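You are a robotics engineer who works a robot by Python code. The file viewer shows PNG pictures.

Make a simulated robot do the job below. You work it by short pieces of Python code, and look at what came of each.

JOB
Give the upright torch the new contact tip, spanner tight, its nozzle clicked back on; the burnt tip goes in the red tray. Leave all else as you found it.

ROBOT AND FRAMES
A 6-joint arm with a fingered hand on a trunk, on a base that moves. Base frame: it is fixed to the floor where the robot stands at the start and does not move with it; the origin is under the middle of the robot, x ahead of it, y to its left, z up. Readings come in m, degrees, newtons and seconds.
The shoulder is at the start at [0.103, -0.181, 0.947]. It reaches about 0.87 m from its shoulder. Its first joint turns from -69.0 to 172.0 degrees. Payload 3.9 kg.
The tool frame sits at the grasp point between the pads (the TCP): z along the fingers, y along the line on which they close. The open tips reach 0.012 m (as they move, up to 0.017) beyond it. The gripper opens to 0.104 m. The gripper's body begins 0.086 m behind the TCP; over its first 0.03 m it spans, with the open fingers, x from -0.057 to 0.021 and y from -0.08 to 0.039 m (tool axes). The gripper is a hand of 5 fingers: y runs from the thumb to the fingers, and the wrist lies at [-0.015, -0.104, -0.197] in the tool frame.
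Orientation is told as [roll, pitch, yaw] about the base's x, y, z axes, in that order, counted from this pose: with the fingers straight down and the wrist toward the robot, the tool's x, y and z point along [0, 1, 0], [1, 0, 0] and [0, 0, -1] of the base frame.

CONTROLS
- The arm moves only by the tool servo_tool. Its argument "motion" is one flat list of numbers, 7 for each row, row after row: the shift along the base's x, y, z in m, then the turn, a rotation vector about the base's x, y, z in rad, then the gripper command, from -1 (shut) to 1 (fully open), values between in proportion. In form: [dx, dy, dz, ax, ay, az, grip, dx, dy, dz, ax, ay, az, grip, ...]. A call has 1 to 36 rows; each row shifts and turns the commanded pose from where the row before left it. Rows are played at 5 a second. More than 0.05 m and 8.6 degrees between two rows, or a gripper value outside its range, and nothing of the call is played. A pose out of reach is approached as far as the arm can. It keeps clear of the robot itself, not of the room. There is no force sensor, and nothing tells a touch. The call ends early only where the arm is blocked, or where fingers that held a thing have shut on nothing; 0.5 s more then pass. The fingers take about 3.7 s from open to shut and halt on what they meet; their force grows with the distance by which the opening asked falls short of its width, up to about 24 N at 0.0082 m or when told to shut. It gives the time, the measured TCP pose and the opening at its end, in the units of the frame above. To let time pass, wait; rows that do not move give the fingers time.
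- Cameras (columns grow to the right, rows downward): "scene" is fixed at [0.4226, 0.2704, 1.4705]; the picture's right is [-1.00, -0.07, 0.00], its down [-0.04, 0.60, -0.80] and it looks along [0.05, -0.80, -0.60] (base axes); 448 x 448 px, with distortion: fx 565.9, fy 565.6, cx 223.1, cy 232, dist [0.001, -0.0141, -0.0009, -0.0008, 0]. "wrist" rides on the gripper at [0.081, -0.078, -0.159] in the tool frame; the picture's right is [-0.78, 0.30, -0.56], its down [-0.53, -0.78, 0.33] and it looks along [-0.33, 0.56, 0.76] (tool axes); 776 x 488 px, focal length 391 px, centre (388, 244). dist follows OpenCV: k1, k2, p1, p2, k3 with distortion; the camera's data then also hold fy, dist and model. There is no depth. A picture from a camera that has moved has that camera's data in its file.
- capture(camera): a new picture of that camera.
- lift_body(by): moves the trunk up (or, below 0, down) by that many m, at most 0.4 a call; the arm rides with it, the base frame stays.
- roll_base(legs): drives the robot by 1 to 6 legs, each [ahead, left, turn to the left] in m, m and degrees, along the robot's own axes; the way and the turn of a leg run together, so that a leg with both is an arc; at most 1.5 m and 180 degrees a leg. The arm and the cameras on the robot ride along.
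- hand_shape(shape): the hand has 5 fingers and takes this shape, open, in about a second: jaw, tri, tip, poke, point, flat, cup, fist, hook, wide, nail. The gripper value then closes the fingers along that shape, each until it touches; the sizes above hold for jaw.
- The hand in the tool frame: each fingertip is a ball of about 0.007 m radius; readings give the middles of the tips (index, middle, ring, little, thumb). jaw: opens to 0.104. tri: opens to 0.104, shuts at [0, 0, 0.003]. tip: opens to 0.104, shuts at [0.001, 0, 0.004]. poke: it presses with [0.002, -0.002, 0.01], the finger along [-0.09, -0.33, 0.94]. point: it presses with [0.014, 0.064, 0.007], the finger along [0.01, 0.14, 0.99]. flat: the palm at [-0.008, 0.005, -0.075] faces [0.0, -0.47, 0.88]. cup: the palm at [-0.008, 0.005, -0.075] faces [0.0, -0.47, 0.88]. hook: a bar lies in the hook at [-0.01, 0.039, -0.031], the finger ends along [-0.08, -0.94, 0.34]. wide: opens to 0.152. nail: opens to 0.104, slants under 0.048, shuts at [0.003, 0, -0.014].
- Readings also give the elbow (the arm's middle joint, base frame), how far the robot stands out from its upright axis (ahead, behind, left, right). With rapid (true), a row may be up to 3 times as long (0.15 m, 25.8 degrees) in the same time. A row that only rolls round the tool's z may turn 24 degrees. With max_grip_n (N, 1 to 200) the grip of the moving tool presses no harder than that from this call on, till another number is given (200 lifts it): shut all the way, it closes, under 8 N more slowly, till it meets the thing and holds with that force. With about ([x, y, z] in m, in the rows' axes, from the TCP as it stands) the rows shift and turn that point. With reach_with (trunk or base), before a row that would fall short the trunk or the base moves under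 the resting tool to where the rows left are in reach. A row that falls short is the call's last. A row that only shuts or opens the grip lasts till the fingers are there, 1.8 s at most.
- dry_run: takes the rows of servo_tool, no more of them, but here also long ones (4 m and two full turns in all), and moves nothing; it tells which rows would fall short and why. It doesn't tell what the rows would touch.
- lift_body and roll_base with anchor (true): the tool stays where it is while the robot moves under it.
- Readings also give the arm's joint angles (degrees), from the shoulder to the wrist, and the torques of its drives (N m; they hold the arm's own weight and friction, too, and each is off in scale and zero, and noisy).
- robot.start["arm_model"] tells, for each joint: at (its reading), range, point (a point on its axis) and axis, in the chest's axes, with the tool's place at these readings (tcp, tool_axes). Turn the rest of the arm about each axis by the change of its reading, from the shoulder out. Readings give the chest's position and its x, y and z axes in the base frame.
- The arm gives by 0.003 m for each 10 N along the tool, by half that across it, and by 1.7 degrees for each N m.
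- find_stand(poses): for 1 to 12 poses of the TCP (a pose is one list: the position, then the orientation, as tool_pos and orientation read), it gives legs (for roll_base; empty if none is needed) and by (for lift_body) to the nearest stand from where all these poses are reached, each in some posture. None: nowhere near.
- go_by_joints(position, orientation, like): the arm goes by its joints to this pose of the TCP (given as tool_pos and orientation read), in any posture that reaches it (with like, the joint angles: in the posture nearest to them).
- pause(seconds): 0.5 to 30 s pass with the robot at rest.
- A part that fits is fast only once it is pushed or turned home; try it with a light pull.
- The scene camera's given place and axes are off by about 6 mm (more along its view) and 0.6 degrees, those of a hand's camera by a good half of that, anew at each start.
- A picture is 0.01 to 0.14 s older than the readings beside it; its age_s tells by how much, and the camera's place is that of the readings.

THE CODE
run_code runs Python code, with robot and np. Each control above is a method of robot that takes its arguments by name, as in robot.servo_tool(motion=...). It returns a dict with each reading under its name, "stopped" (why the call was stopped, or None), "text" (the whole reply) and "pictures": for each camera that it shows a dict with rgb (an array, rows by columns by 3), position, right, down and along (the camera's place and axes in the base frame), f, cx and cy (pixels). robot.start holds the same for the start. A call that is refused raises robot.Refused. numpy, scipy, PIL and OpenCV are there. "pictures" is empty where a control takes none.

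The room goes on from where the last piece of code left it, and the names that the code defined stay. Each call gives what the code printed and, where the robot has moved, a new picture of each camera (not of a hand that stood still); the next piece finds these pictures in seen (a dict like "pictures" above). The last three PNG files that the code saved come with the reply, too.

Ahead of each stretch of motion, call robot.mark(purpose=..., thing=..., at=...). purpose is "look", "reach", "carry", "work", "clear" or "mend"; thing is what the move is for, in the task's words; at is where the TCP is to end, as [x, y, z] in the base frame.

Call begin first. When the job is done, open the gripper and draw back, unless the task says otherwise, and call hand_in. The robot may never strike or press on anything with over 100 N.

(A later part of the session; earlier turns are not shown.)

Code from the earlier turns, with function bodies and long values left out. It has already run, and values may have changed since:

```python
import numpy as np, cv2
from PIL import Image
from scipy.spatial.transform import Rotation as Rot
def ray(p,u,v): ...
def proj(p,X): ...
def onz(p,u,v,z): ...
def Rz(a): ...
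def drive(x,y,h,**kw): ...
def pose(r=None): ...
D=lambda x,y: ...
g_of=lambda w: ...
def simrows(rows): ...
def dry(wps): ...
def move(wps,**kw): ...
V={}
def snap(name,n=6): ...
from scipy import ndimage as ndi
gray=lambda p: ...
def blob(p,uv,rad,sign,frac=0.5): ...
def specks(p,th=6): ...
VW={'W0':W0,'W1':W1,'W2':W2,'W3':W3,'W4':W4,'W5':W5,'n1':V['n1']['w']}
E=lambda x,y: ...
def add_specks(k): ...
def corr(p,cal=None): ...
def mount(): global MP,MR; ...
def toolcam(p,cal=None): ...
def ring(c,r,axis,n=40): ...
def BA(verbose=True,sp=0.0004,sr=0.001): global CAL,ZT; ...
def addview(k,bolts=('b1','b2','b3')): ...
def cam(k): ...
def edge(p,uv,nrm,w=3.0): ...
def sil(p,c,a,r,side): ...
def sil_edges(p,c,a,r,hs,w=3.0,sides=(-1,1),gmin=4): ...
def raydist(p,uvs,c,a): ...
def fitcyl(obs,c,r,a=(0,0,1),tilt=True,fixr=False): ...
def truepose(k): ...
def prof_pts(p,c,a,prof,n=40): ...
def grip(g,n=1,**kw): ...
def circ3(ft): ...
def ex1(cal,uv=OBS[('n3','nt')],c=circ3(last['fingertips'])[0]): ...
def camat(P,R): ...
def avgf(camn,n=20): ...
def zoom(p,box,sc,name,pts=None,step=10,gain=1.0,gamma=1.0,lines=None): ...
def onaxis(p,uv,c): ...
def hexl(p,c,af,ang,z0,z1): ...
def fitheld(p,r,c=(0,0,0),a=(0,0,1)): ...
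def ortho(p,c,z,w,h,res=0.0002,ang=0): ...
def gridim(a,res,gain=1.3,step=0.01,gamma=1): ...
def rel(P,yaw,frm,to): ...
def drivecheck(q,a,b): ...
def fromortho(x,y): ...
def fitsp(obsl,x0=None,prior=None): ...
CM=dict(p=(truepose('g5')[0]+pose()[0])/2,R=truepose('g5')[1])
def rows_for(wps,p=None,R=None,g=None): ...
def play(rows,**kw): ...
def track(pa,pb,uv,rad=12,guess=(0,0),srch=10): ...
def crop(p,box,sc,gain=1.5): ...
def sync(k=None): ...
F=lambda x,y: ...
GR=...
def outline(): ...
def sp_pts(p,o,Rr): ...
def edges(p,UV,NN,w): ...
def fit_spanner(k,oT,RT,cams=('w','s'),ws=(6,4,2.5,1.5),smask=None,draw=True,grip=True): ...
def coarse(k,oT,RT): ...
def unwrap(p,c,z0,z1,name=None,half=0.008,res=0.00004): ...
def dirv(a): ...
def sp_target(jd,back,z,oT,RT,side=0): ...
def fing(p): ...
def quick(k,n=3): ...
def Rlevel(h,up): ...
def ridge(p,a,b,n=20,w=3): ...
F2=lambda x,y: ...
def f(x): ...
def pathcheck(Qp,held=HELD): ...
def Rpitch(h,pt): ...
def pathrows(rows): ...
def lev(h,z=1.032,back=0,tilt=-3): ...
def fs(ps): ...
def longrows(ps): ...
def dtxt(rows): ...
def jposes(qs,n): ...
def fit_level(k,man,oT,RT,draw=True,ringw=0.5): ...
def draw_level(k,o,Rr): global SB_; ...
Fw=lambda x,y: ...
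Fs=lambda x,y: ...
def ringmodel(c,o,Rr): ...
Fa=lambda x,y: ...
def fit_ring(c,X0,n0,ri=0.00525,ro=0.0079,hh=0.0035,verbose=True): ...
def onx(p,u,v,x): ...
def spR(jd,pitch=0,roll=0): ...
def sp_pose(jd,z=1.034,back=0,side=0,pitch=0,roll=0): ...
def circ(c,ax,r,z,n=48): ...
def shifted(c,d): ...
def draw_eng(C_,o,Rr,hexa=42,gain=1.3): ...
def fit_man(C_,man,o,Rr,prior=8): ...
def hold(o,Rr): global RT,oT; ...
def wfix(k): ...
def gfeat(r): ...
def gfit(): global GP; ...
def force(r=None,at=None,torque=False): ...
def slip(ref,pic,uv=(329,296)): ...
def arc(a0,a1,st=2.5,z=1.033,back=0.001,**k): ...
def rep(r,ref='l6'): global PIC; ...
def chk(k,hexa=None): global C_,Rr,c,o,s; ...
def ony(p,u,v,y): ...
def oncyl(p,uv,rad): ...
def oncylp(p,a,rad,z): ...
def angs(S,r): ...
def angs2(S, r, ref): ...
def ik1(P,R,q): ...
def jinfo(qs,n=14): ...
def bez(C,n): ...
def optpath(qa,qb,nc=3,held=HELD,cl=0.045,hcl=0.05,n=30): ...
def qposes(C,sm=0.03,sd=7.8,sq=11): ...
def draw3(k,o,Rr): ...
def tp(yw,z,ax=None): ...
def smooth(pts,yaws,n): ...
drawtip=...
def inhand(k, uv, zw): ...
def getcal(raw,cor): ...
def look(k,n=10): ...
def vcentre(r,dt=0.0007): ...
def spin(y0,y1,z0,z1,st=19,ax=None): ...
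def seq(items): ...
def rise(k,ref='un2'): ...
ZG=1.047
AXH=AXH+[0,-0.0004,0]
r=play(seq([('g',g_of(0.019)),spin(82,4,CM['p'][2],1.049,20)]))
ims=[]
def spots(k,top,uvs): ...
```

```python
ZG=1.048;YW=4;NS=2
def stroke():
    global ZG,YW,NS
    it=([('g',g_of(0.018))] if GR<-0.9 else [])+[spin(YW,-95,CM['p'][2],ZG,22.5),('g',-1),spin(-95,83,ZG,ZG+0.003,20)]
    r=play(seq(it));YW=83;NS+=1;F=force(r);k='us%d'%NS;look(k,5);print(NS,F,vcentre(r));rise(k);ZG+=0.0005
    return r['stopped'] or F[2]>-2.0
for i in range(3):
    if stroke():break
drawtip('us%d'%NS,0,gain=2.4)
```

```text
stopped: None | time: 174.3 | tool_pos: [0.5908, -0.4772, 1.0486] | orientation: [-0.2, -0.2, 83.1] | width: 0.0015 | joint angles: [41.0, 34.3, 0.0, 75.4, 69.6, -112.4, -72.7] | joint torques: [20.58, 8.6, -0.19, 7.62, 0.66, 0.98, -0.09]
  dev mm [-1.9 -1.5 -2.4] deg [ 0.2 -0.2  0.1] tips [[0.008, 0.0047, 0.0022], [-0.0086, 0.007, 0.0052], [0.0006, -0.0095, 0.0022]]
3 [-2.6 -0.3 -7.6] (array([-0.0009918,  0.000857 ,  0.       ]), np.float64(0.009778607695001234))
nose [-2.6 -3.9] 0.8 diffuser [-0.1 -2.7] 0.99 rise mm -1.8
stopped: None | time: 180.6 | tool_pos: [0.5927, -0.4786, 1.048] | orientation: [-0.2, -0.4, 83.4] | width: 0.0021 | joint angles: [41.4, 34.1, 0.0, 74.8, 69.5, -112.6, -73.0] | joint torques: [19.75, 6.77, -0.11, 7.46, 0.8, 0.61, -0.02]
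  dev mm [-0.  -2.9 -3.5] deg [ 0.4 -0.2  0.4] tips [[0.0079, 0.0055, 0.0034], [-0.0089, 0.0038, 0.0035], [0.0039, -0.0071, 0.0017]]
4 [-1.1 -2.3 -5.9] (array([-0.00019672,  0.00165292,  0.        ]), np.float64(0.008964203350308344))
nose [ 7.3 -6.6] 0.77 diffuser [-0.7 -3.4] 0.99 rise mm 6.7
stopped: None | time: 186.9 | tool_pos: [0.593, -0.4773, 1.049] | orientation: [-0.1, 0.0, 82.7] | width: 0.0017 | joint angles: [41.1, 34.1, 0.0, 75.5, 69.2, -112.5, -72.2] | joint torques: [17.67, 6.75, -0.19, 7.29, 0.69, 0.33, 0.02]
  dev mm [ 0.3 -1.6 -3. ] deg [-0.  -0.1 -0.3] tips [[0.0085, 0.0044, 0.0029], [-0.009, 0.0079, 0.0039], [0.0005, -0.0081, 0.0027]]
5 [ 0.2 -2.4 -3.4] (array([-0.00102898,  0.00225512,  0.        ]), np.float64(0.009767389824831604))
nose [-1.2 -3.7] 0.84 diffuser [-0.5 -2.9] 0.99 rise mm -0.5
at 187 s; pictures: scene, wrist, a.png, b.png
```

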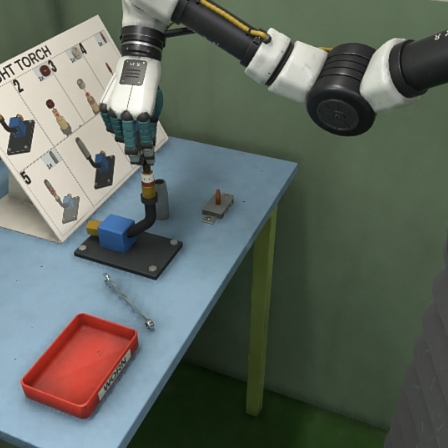

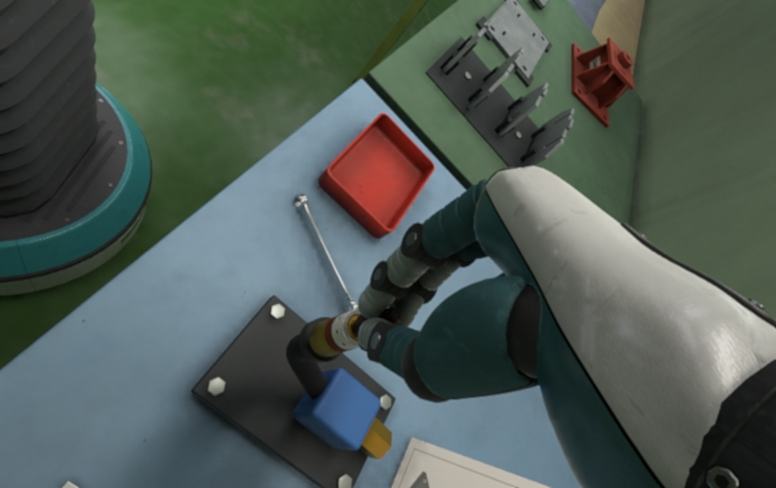

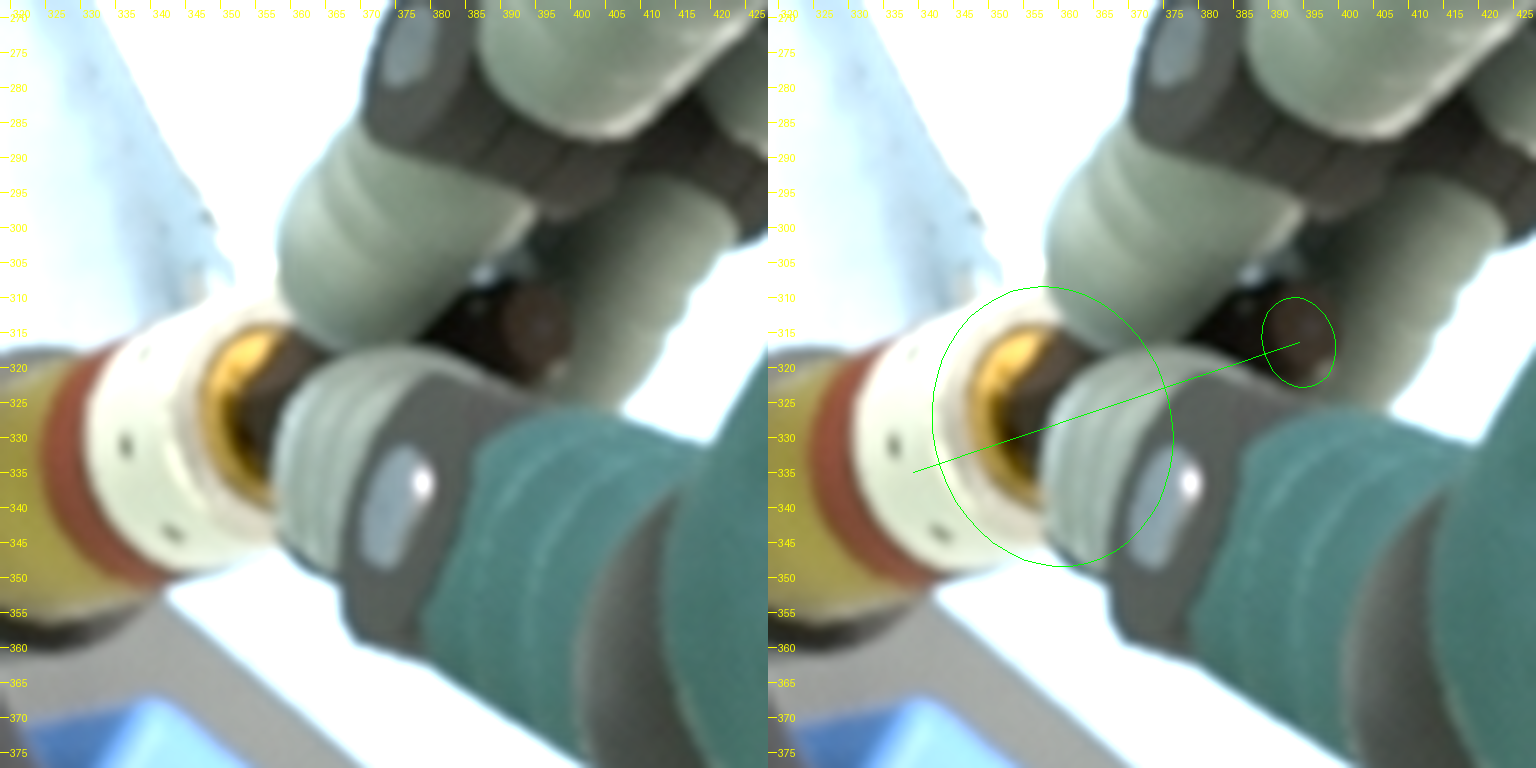

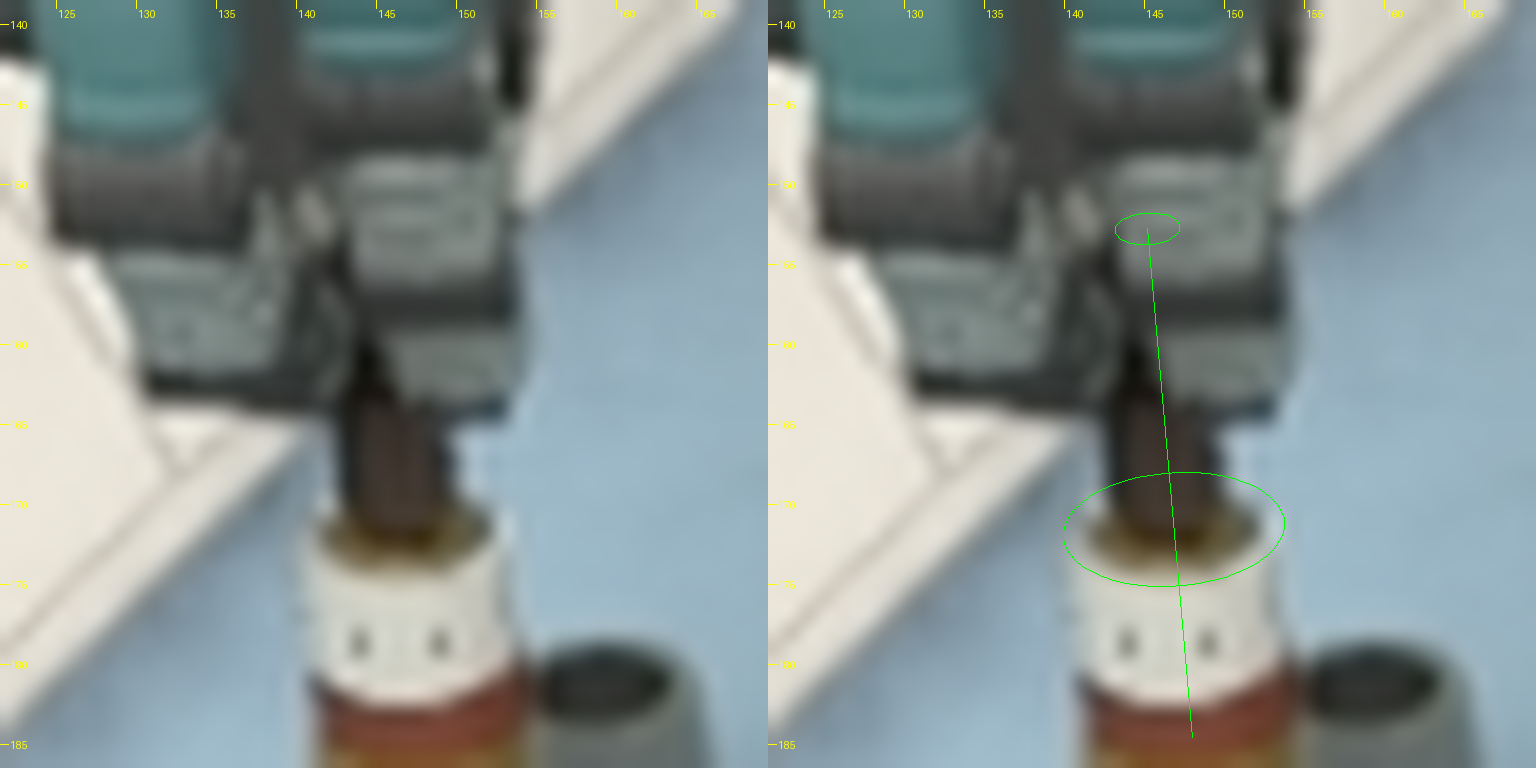

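```python
def nose(k):
    a=np.asarray(VW[k]['rgb'],float)[302:328,384:408];a=cv2.resize(a,None,fx=8,fy=8,interpolation=cv2.INTER_CUBIC);d=ndi.gaussian_filter(a[...,0]-a[...,1],6);w=np.clip(d-0.5*d.max(),0,None)
    y,x=ndi.center_of_mass(w);return np.array([384+(x+.5)/8-.5,302+(y+.5)/8-.5])
def rise(k,ref='un2'):
    n=nose(k)-nose(ref);d,q2=track(VW[ref],VW[k],(333,335),15,srch=12);ds,_=track(V[ref]['s'],V[k]['s'],(138,95),14,srch=5)
    print('nose',n.round(1),'diffuser',d.round(1),'rise mm',((n-1.17*d)@[.94,-.33]/1.25).round(1),'hand in scene',ds.round(1))
for k in('un3','us3','us4','us5'):rise(k)
AXH=AXH+[0,0.0004,0]
for i in range(2):
    if stroke():break
drawtip('us%d'%NS,0,gain=2.4)
```

```text
nose [ 1. -2.] diffuser [ 1.1 -1.2] rise mm -0.1 hand in scene [0.1 0.2]
nose [ 0.2 -3.3] diffuser [-0.1 -2.7] rise mm 0.3 hand in scene [0.1 0.1]
nose [ 0.4 -3.2] diffuser [-0.7 -3.4] rise mm 0.7 hand in scene [-0.2 -0.2]
nose [ 1.  -2.8] diffuser [-0.5 -2.9] rise mm 1.1 hand in scene [-0.3 -0.5]
stopped: None | time: 192.6 | tool_pos: [0.5912, -0.479, 1.0501] | orientation: [-0.3, -0.2, 83.1] | width: 0.0 | joint angles: [41.3, 34.2, 0.0, 75.2, 69.4, -112.7, -72.7] | joint torques: [19.09, 5.63, 0.05, 7.95, 1.36, 1.09, 0.0]
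  dev mm [-1.5 -3.7 -2.4] deg [ 0.2 -0.3  0.1] tips [[0.0086, -0.0013, 0.0024], [-0.0088, 0.0104, 0.0044], [0.0, -0.0067, 0.0029]]
6 [-2.6 -4.9 -4.8] (array([-0.00014486,  0.00448329,  0.        ]), np.float64(0.010484223241630324))
nose [ 2.7 -3.4] diffuser [ 0. -4.] rise mm 1.7 hand in scene [ 0.7 -1.3]
stopped: None | time: 198.7 | tool_pos: [0.5909, -0.4773, 1.0489] | orientation: [-0.2, -0.2, 83.1] | width: 0.0023 | joint angles: [41.2, 34.1, 0.0, 75.4, 69.5, -112.7, -72.5] | joint torques: [20.01, 5.79, -0.14, 7.71, 1.06, 1.15, -0.05]
  dev mm [-1.8 -2.  -4.1] deg [ 0.2 -0.2  0.1] tips [[0.0079, 0.0003, 0.0026], [-0.0083, 0.0072, 0.0033], [0.0006, -0.0091, 0.0018]]
7 [-3.3 -3.8 -5.3] (array([-0.00147045,  0.00076721,  0.        ]), np.float64(0.009382089218982537))
nose [ 1.5 -1.5] diffuser [-0.8 -1.2] rise mm 1.9 hand in scene [ 0.1 -1. ]
at 199 s; pictures: scene, wrist, a.png, b.png
```

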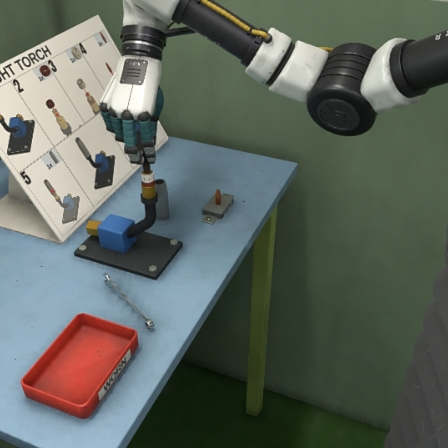

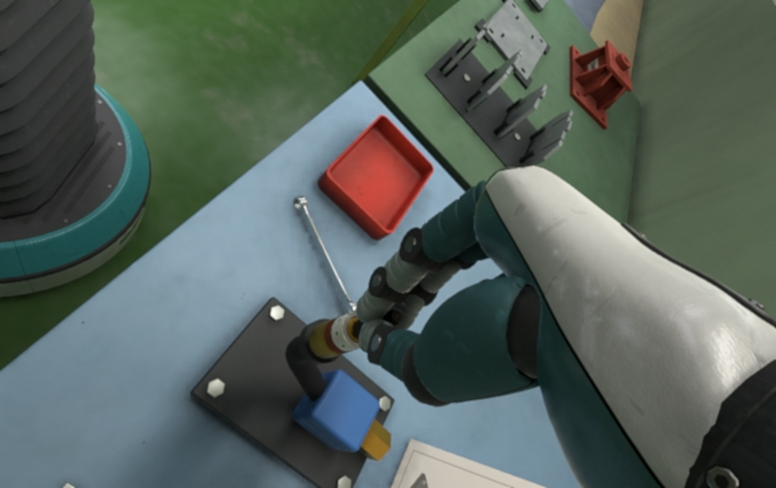

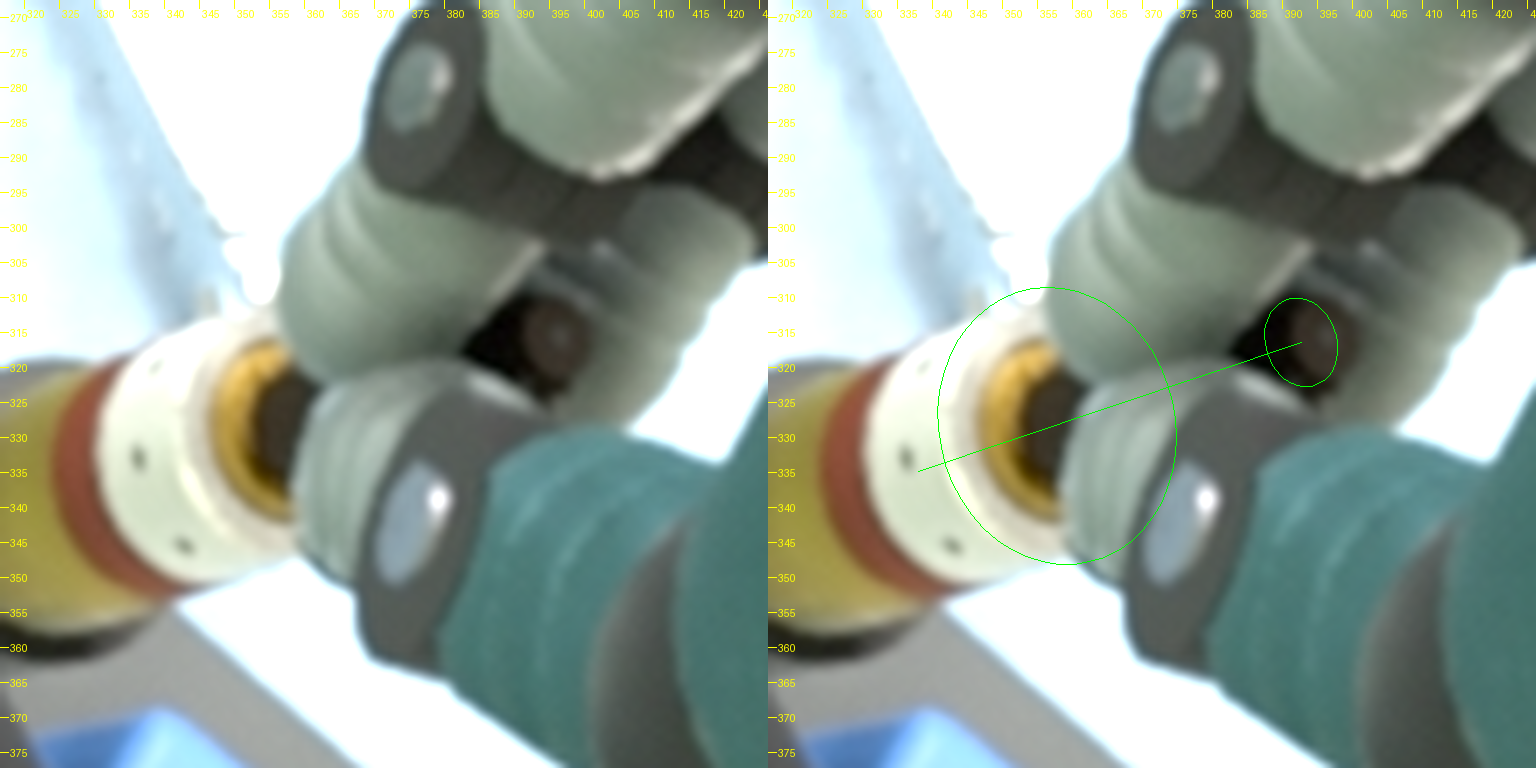

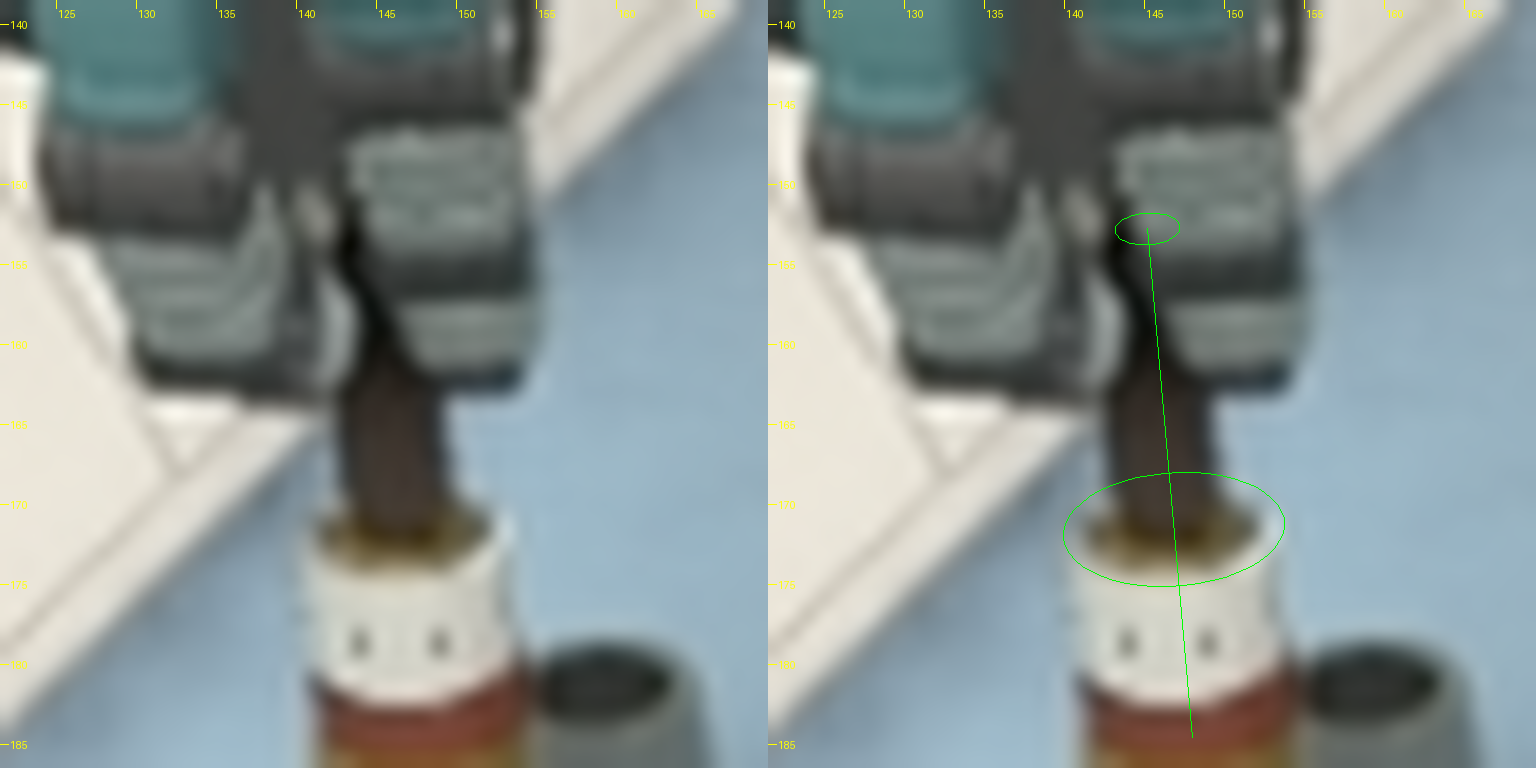

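```python
GV=np.array([-0.001,0.0012,0]);ZG=1.040
def stroke(pull=0.0023):
    global ZG,YW,NS
    it=([('g',g_of(0.019))] if GR<-0.9 else [])+[spin(YW,-97,CM['p'][2],ZG,22.7),('g',-1),spin(-97,84,ZG,ZG+pull,20.2)]
    r=play(seq(it));YW=84;NS+=1;F=force(r);k='us%d'%NS;look(k,5);print(NS,F,vcentre(r));ZG+=0.0005
    try:rise(k)
    except Exception as e:print(e)
    return r['stopped'] or F[2]>-1.8
def nose(k):
    a=np.asarray(VW[k]['rgb'],float)[298:328,386:422];a=cv2.resize(a,None,fx=8,fy=8,interpolation=cv2.INTER_CUBIC);d=ndi.gaussian_filter(a[...,0]-a[...,1],6);w=np.clip(d-0.5*d.max(),0,None)
    y,x=ndi.center_of_mass(w);return np.array([386+(x+.5)/8-.5,298+(y+.5)/8-.5])
for i in range(2):
    if stroke():break
drawtip('us%d'%NS,0,gain=2.4)
```

```text
stopped: None | time: 205.0 | tool_pos: [0.5928, -0.4764, 1.0388] | orientation: [0.0, -0.4, 84.1] | width: 0.0013 | joint angles: [41.2, 33.6, 0.0, 73.7, 68.7, -112.5, -74.8] | joint torques: [18.29, 7.25, -0.01, 7.16, 1.28, 0.16, 0.11]
  dev mm [-0.1 -0.4 -3.5] deg [ 0.4 -0.   0.1] tips [[0.0079, 0.0055, 0.0034], [-0.0087, 0.0061, 0.0041], [0.0011, -0.0085, 0.0024]]
8 [ 1.5 -3.5 -5.5] (array([-0.00055748,  0.001443  ,  0.        ]), np.float64(0.00938020453542529))
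nose [ 7.6 -8.2] diffuser [ 6.1 -5.6] rise mm 0.8 hand in scene [0.5 5. ]
stopped: None | time: 211.3 | tool_pos: [0.5923, -0.4792, 1.0417] | orientation: [0.0, 0.1, 83.8] | width: 0.0023 | joint angles: [41.5, 33.5, 0.0, 73.5, 68.0, -112.7, -74.6] | joint torques: [19.39, 5.5, -0.16, 7.49, 0.97, 1.23, -0.11]
  dev mm [-0.6 -3.2 -1.1] deg [-0.1  0.  -0.2] tips [[0.0093, 0.0063, 0.0028], [-0.0091, 0.0074, 0.0031], [0.0006, -0.0063, 0.003]]
9 [-4.1 -3.7 -3.4] (array([-0.00006914,  0.00402073,  0.        ]), np.float64(0.009642399202424563))
nose [  7.3 -11.7] diffuser [ 7. -8.] rise mm -0.0 hand in scene [0.3 4.6]
at 211 s; pictures: scene, wrist, a.png, b.png
```

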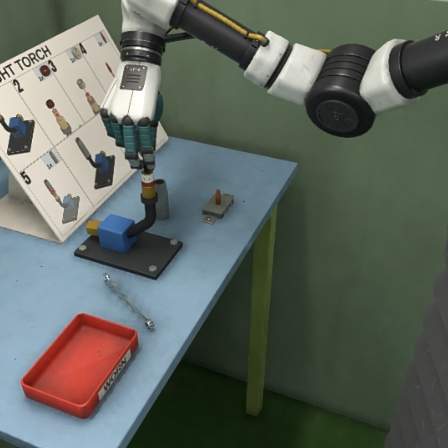

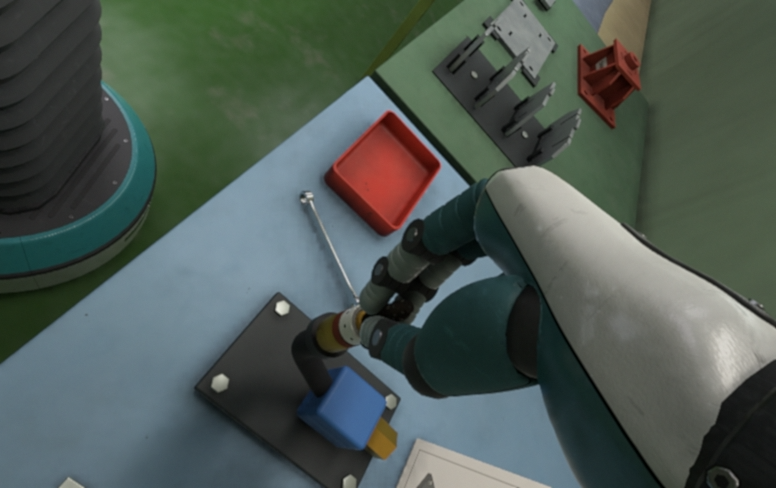

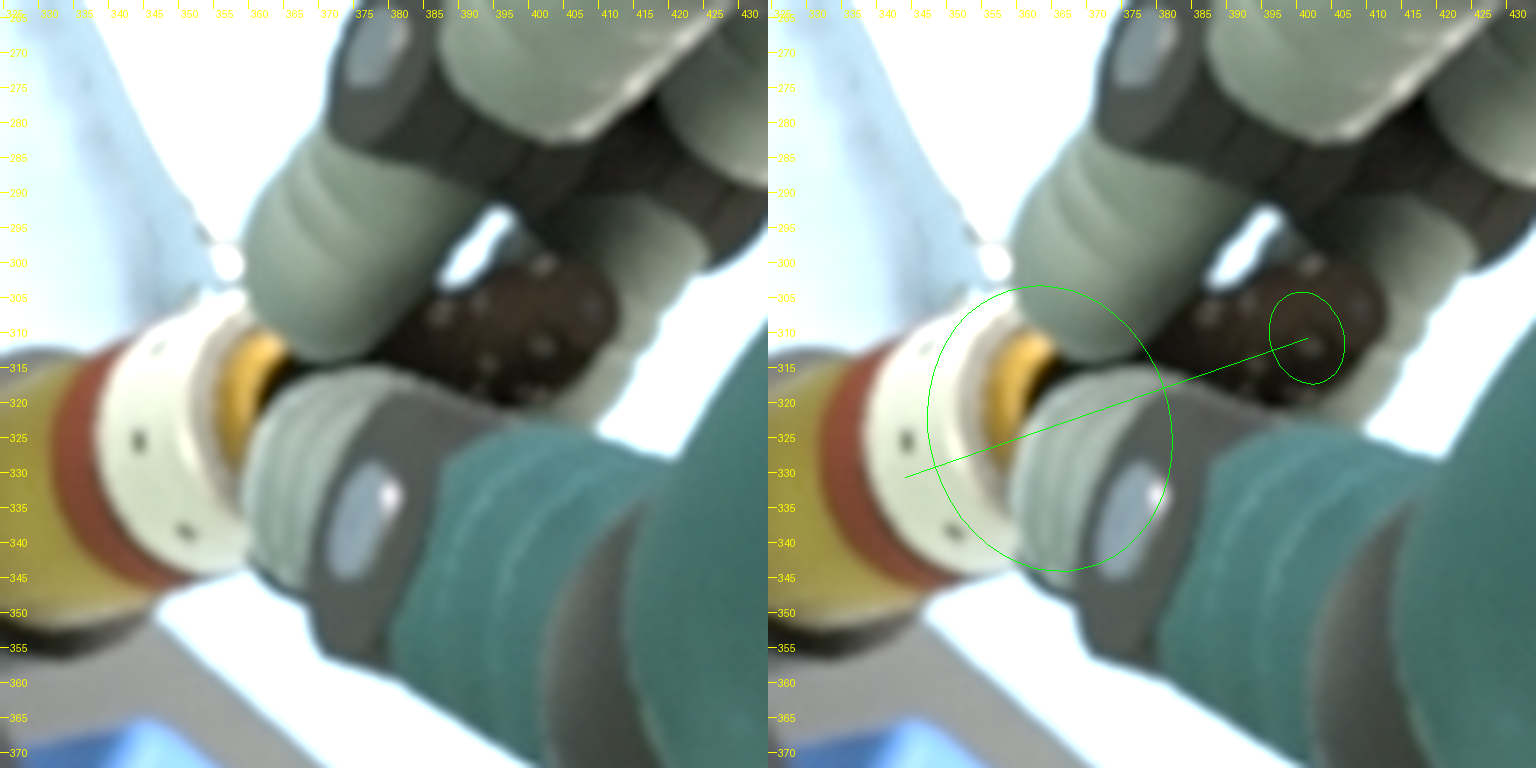

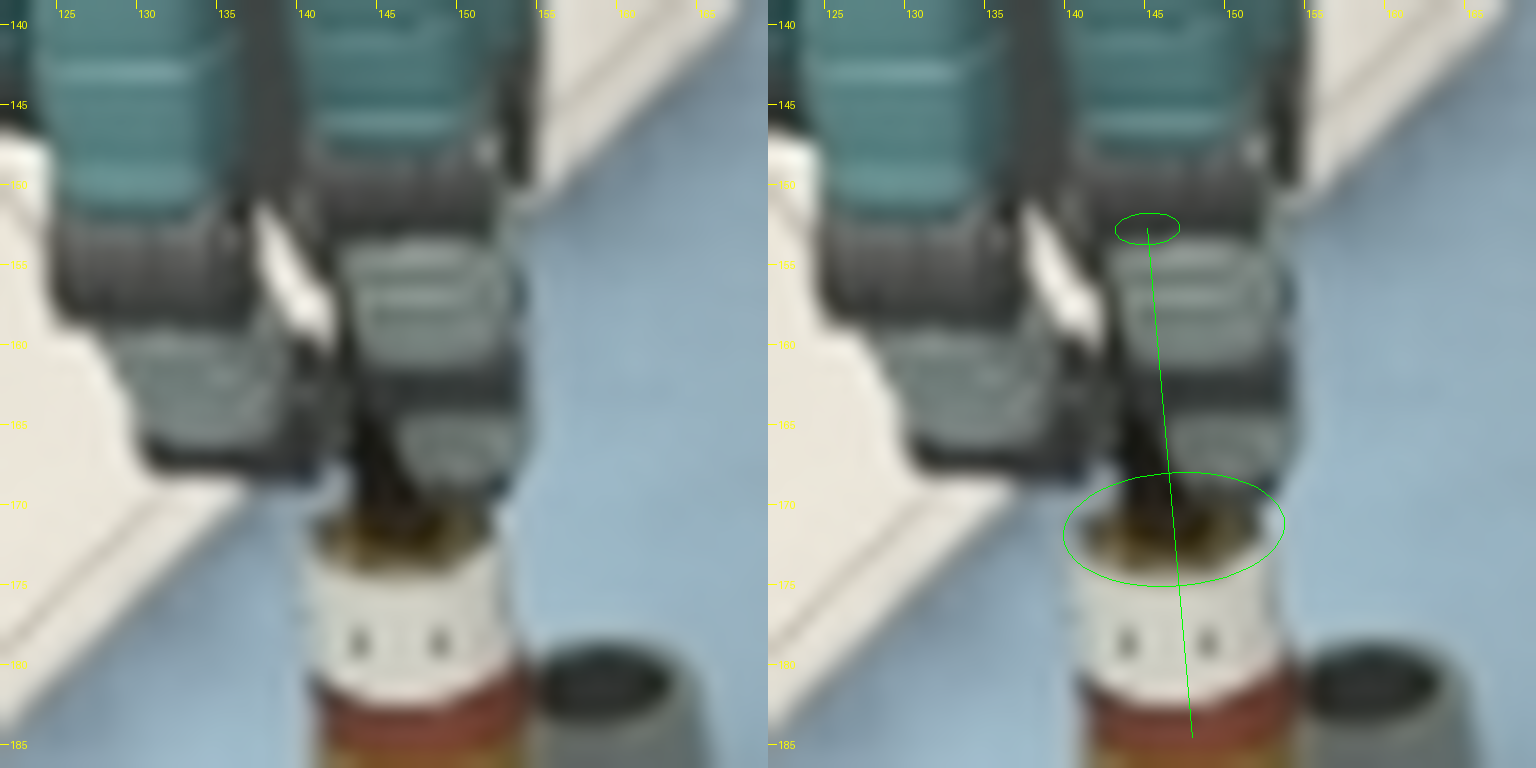

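```python
def strip(ks):
    ims=[];tc=toolcam(VW['un2'])
    for k in ks:
        d,_=track(VW['un2'],VW[k],(333,335),15,srch=14);zt=V[k]['r']['tool_pos'][2];uv=np.array([359.3,331.8])+d*1.12
        o_,e=ray(tc,*uv);X=o_+e*(zt-1.0235-o_[2])/e[2];L=[]
        for dz in(0,0.004):a=np.linspace(0,6.3,40);L.append(proj(tc,X+np.c_[0.003*np.cos(a),0.003*np.sin(a),np.full(40,-0.0325-dz)]))
        L.append(proj(tc,X+np.c_[0.0072*np.cos(a),0.0072*np.sin(a),0*a]));u,v=uv.round().astype(int);col=[]
        for LL in(None,L):zoom(VW[k],(u-18,v-28,u+52,v+6),12,'a.png',gain=3,gamma=.8,lines=LL,step=5);col.append(np.array(Image.open('a.png')))
        ims.append(np.hstack(col))
    Image.fromarray(np.vstack(ims)).save('a.png')
strip(['un2','us7','us8','us9'])
```

```text
at 211 s; pictures: a.png
```

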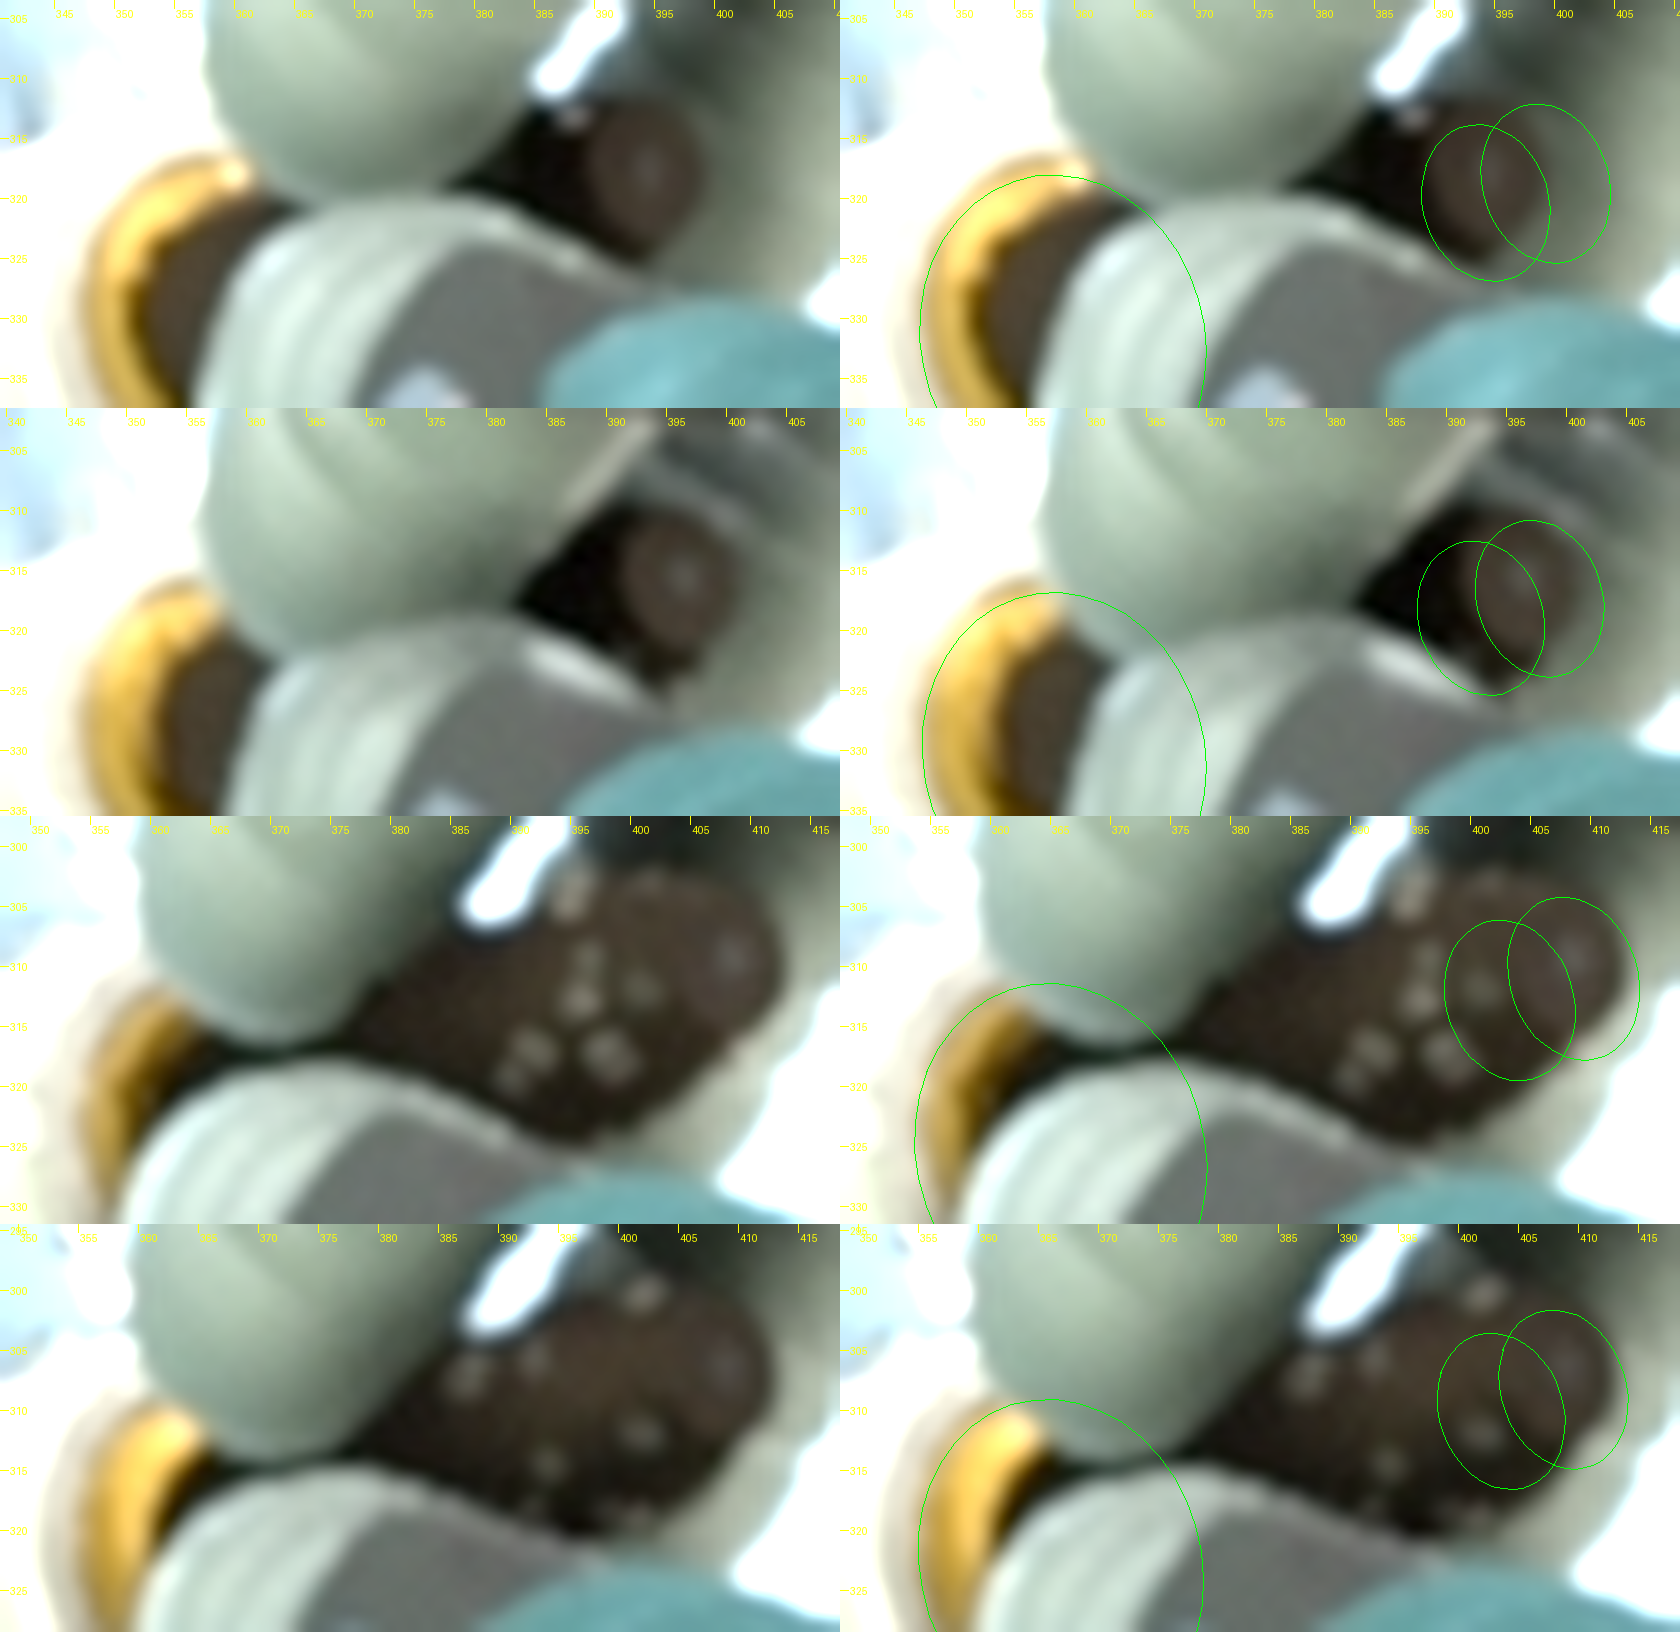

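```python
def rise(k,ref='us8'):
    n,q=track(VW[ref],VW[k],(411,313),5,srch=7);d,q2=track(VW[ref],VW[k],(339,329),15,srch=12)
    print('nose',n.round(1),q,'diffuser',d.round(1),'rise mm',(3.6+(n-1.17*d)@[.94,-.33]/1.3).round(1))
n0=NS
for i in range(3):
    if stroke(0.0025):break
strip(['us%d'%i for i in range(n0,NS+1)])
```

```text
stopped: None | time: 217.6 | tool_pos: [0.59, -0.4779, 1.041] | orientation: [-0.3, -0.4, 84.0] | width: 0.0015 | joint angles: [41.0, 33.8, 0.0, 74.2, 69.0, -112.4, -74.4] | joint torques: [20.48, 6.21, -0.2, 7.6, 0.9, 1.43, -0.18]
  dev mm [-2.9 -1.9 -2.5] deg [ 0.4 -0.3 -0. ] tips [[0.0079, -0.0002, 0.0024], [-0.0084, 0.0085, 0.0045], [0.0016, -0.008, 0.0025]]
10 [-5.  -2.8 -5. ] (array([-0.00148754,  0.00183139,  0.        ]), np.float64(0.009604813450020342))
nose [-2.7  4.4] 0.93 diffuser [1.  0.8] rise mm -0.1
stopped: None | time: 223.9 | tool_pos: [0.5899, -0.478, 1.0445] | orientation: [-0.4, 0.0, 84.2] | width: 0.0014 | joint angles: [41.3, 33.8, 0.0, 74.2, 68.8, -112.7, -74.5] | joint torques: [17.91, 6.29, -0.07, 6.83, 0.39, 0.92, -0.13]
  dev mm [-3.  -2.   0.5] deg [-0.  -0.4  0.2] tips [[0.0075, 0.0032, 0.0025], [-0.0071, 0.0083, 0.0043], [0.0012, -0.0079, 0.0026]]
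11 [-3.2 -1.6 -1.2] (array([-0.0013032 ,  0.00144671,  0.        ]), np.float64(0.008976104017290041))
nose [0.4 2.8] 0.92 diffuser [-1.2  1.3] rise mm 4.6
at 224 s; pictures: scene, wrist, a.png
```

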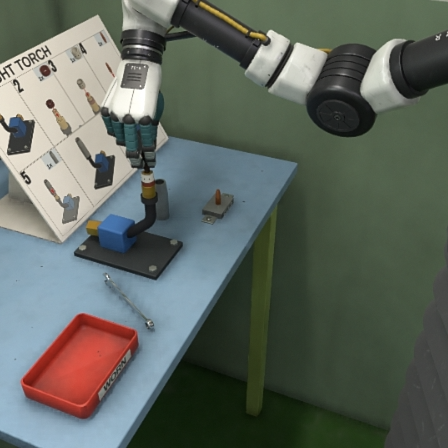

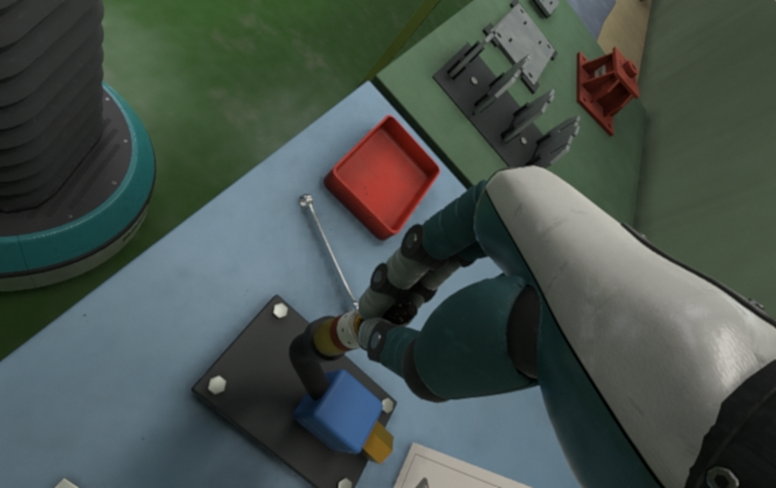

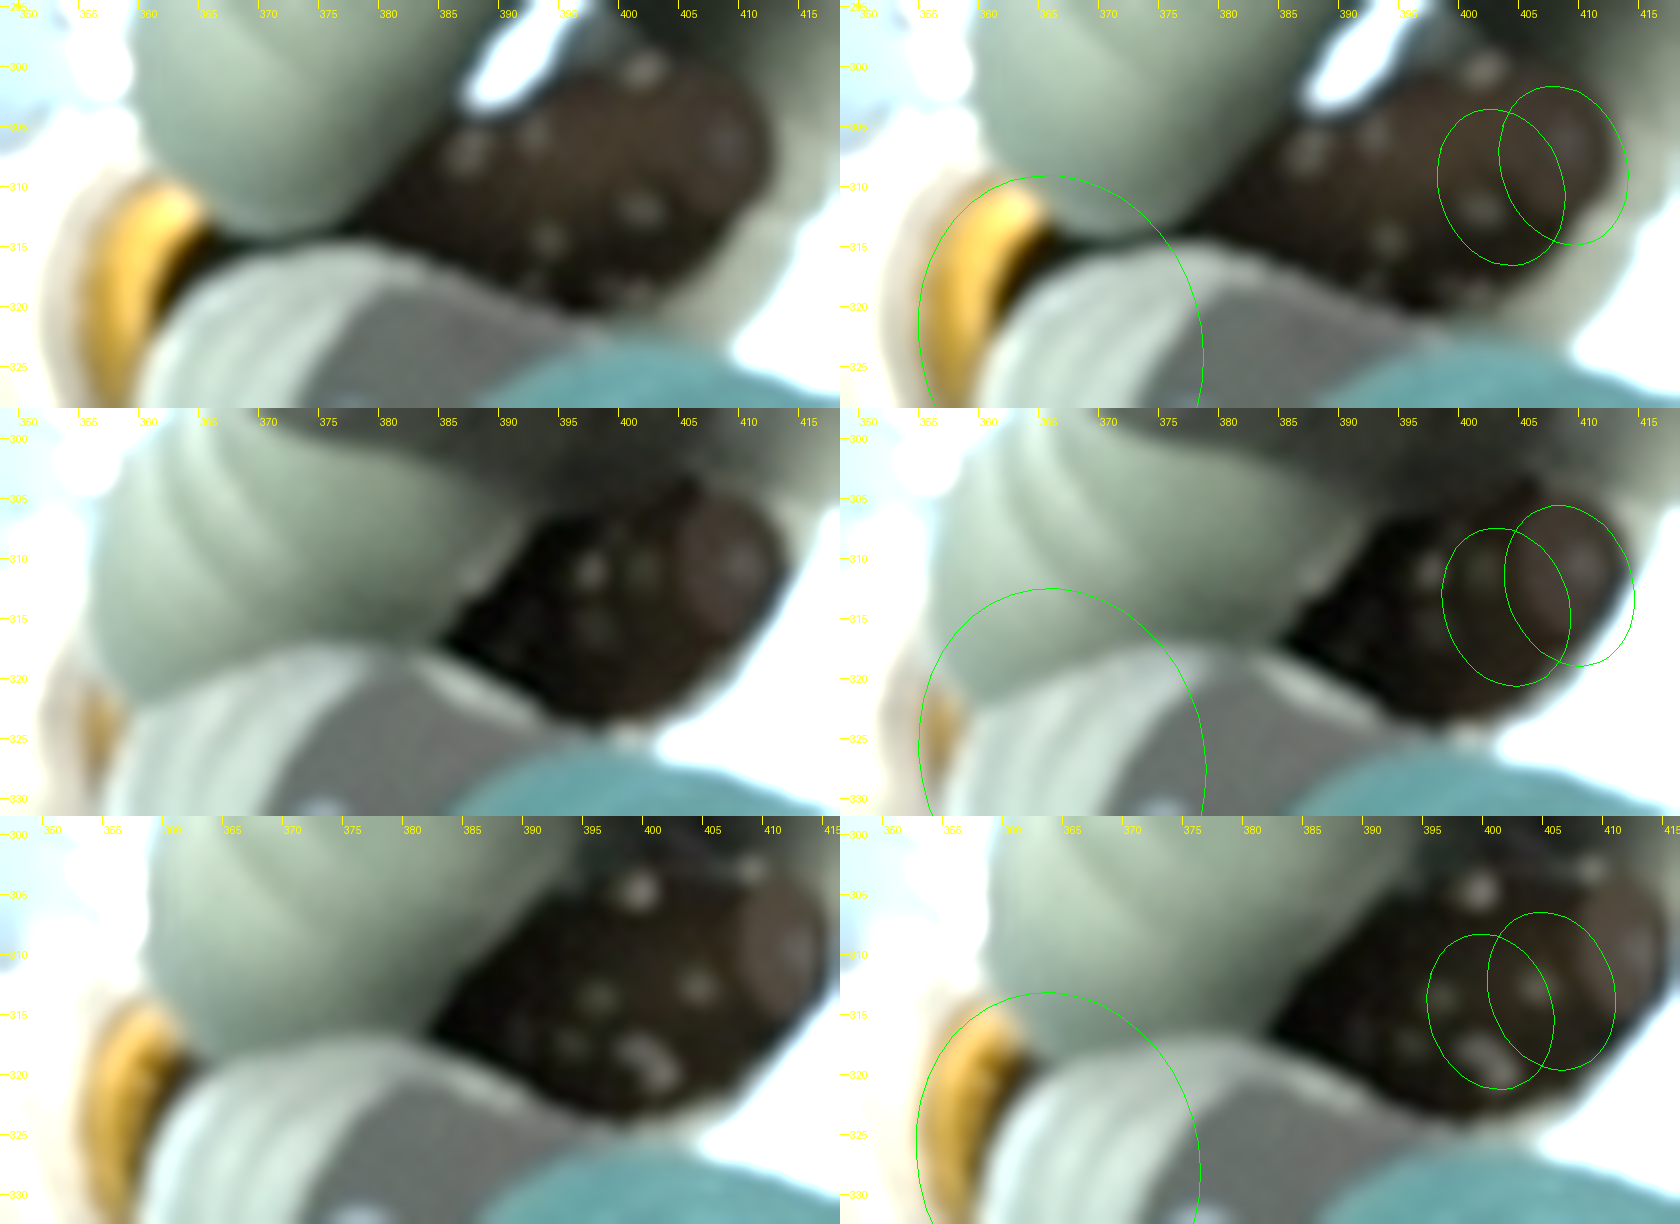

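```python
robot.mark(purpose='carry',thing='burnt tip',at=[0.651,-0.232,0.885])
P=CM['p'].copy();A2=AXH+[-0.0015,-0.0008,0]
ps=[tp(84,1.0465,A2),tp(84,1.050,A2),tp(81,1.056,A2),tp(74,1.064,A2),tp(66,1.072,A2)]
r=play(longrows(ps));print(force(r),vcentre(r));cw,s=look('bt1',14)
zoom(cw,(300,285,430,365),12,'a.png',gain=2,gamma=.85,step=5);zoom(s,(125,135,170,190),18,'b.png',gain=1.3,gamma=.85,step=5)
```

```text
stopped: None | time: 225.2 | tool_pos: [0.5898, -0.4777, 1.0718] | orientation: [0.0, 0.0, 66.0] | width: 0.0023 | joint angles: [35.1, 39.2, 0.0, 87.1, 72.2, -103.3, -52.5] | joint torques: [14.86, 9.38, -0.04, 5.66, 0.07, 0.54, -0.02]
  dev mm [-1.3 -1.3 -0.2] deg [ 0.  0. -0.] tips [[0.0071, 0.0009, 0.0019], [-0.0096, 0.0101, 0.0051], [-0.0013, -0.0073, 0.002]]
[ 0.2  0.2 -1. ] (array([-0.00250903,  0.00321458,  0.        ]), np.float64(0.009883864885012784))
at 225 s; pictures: scene, wrist, a.png, b.png
```

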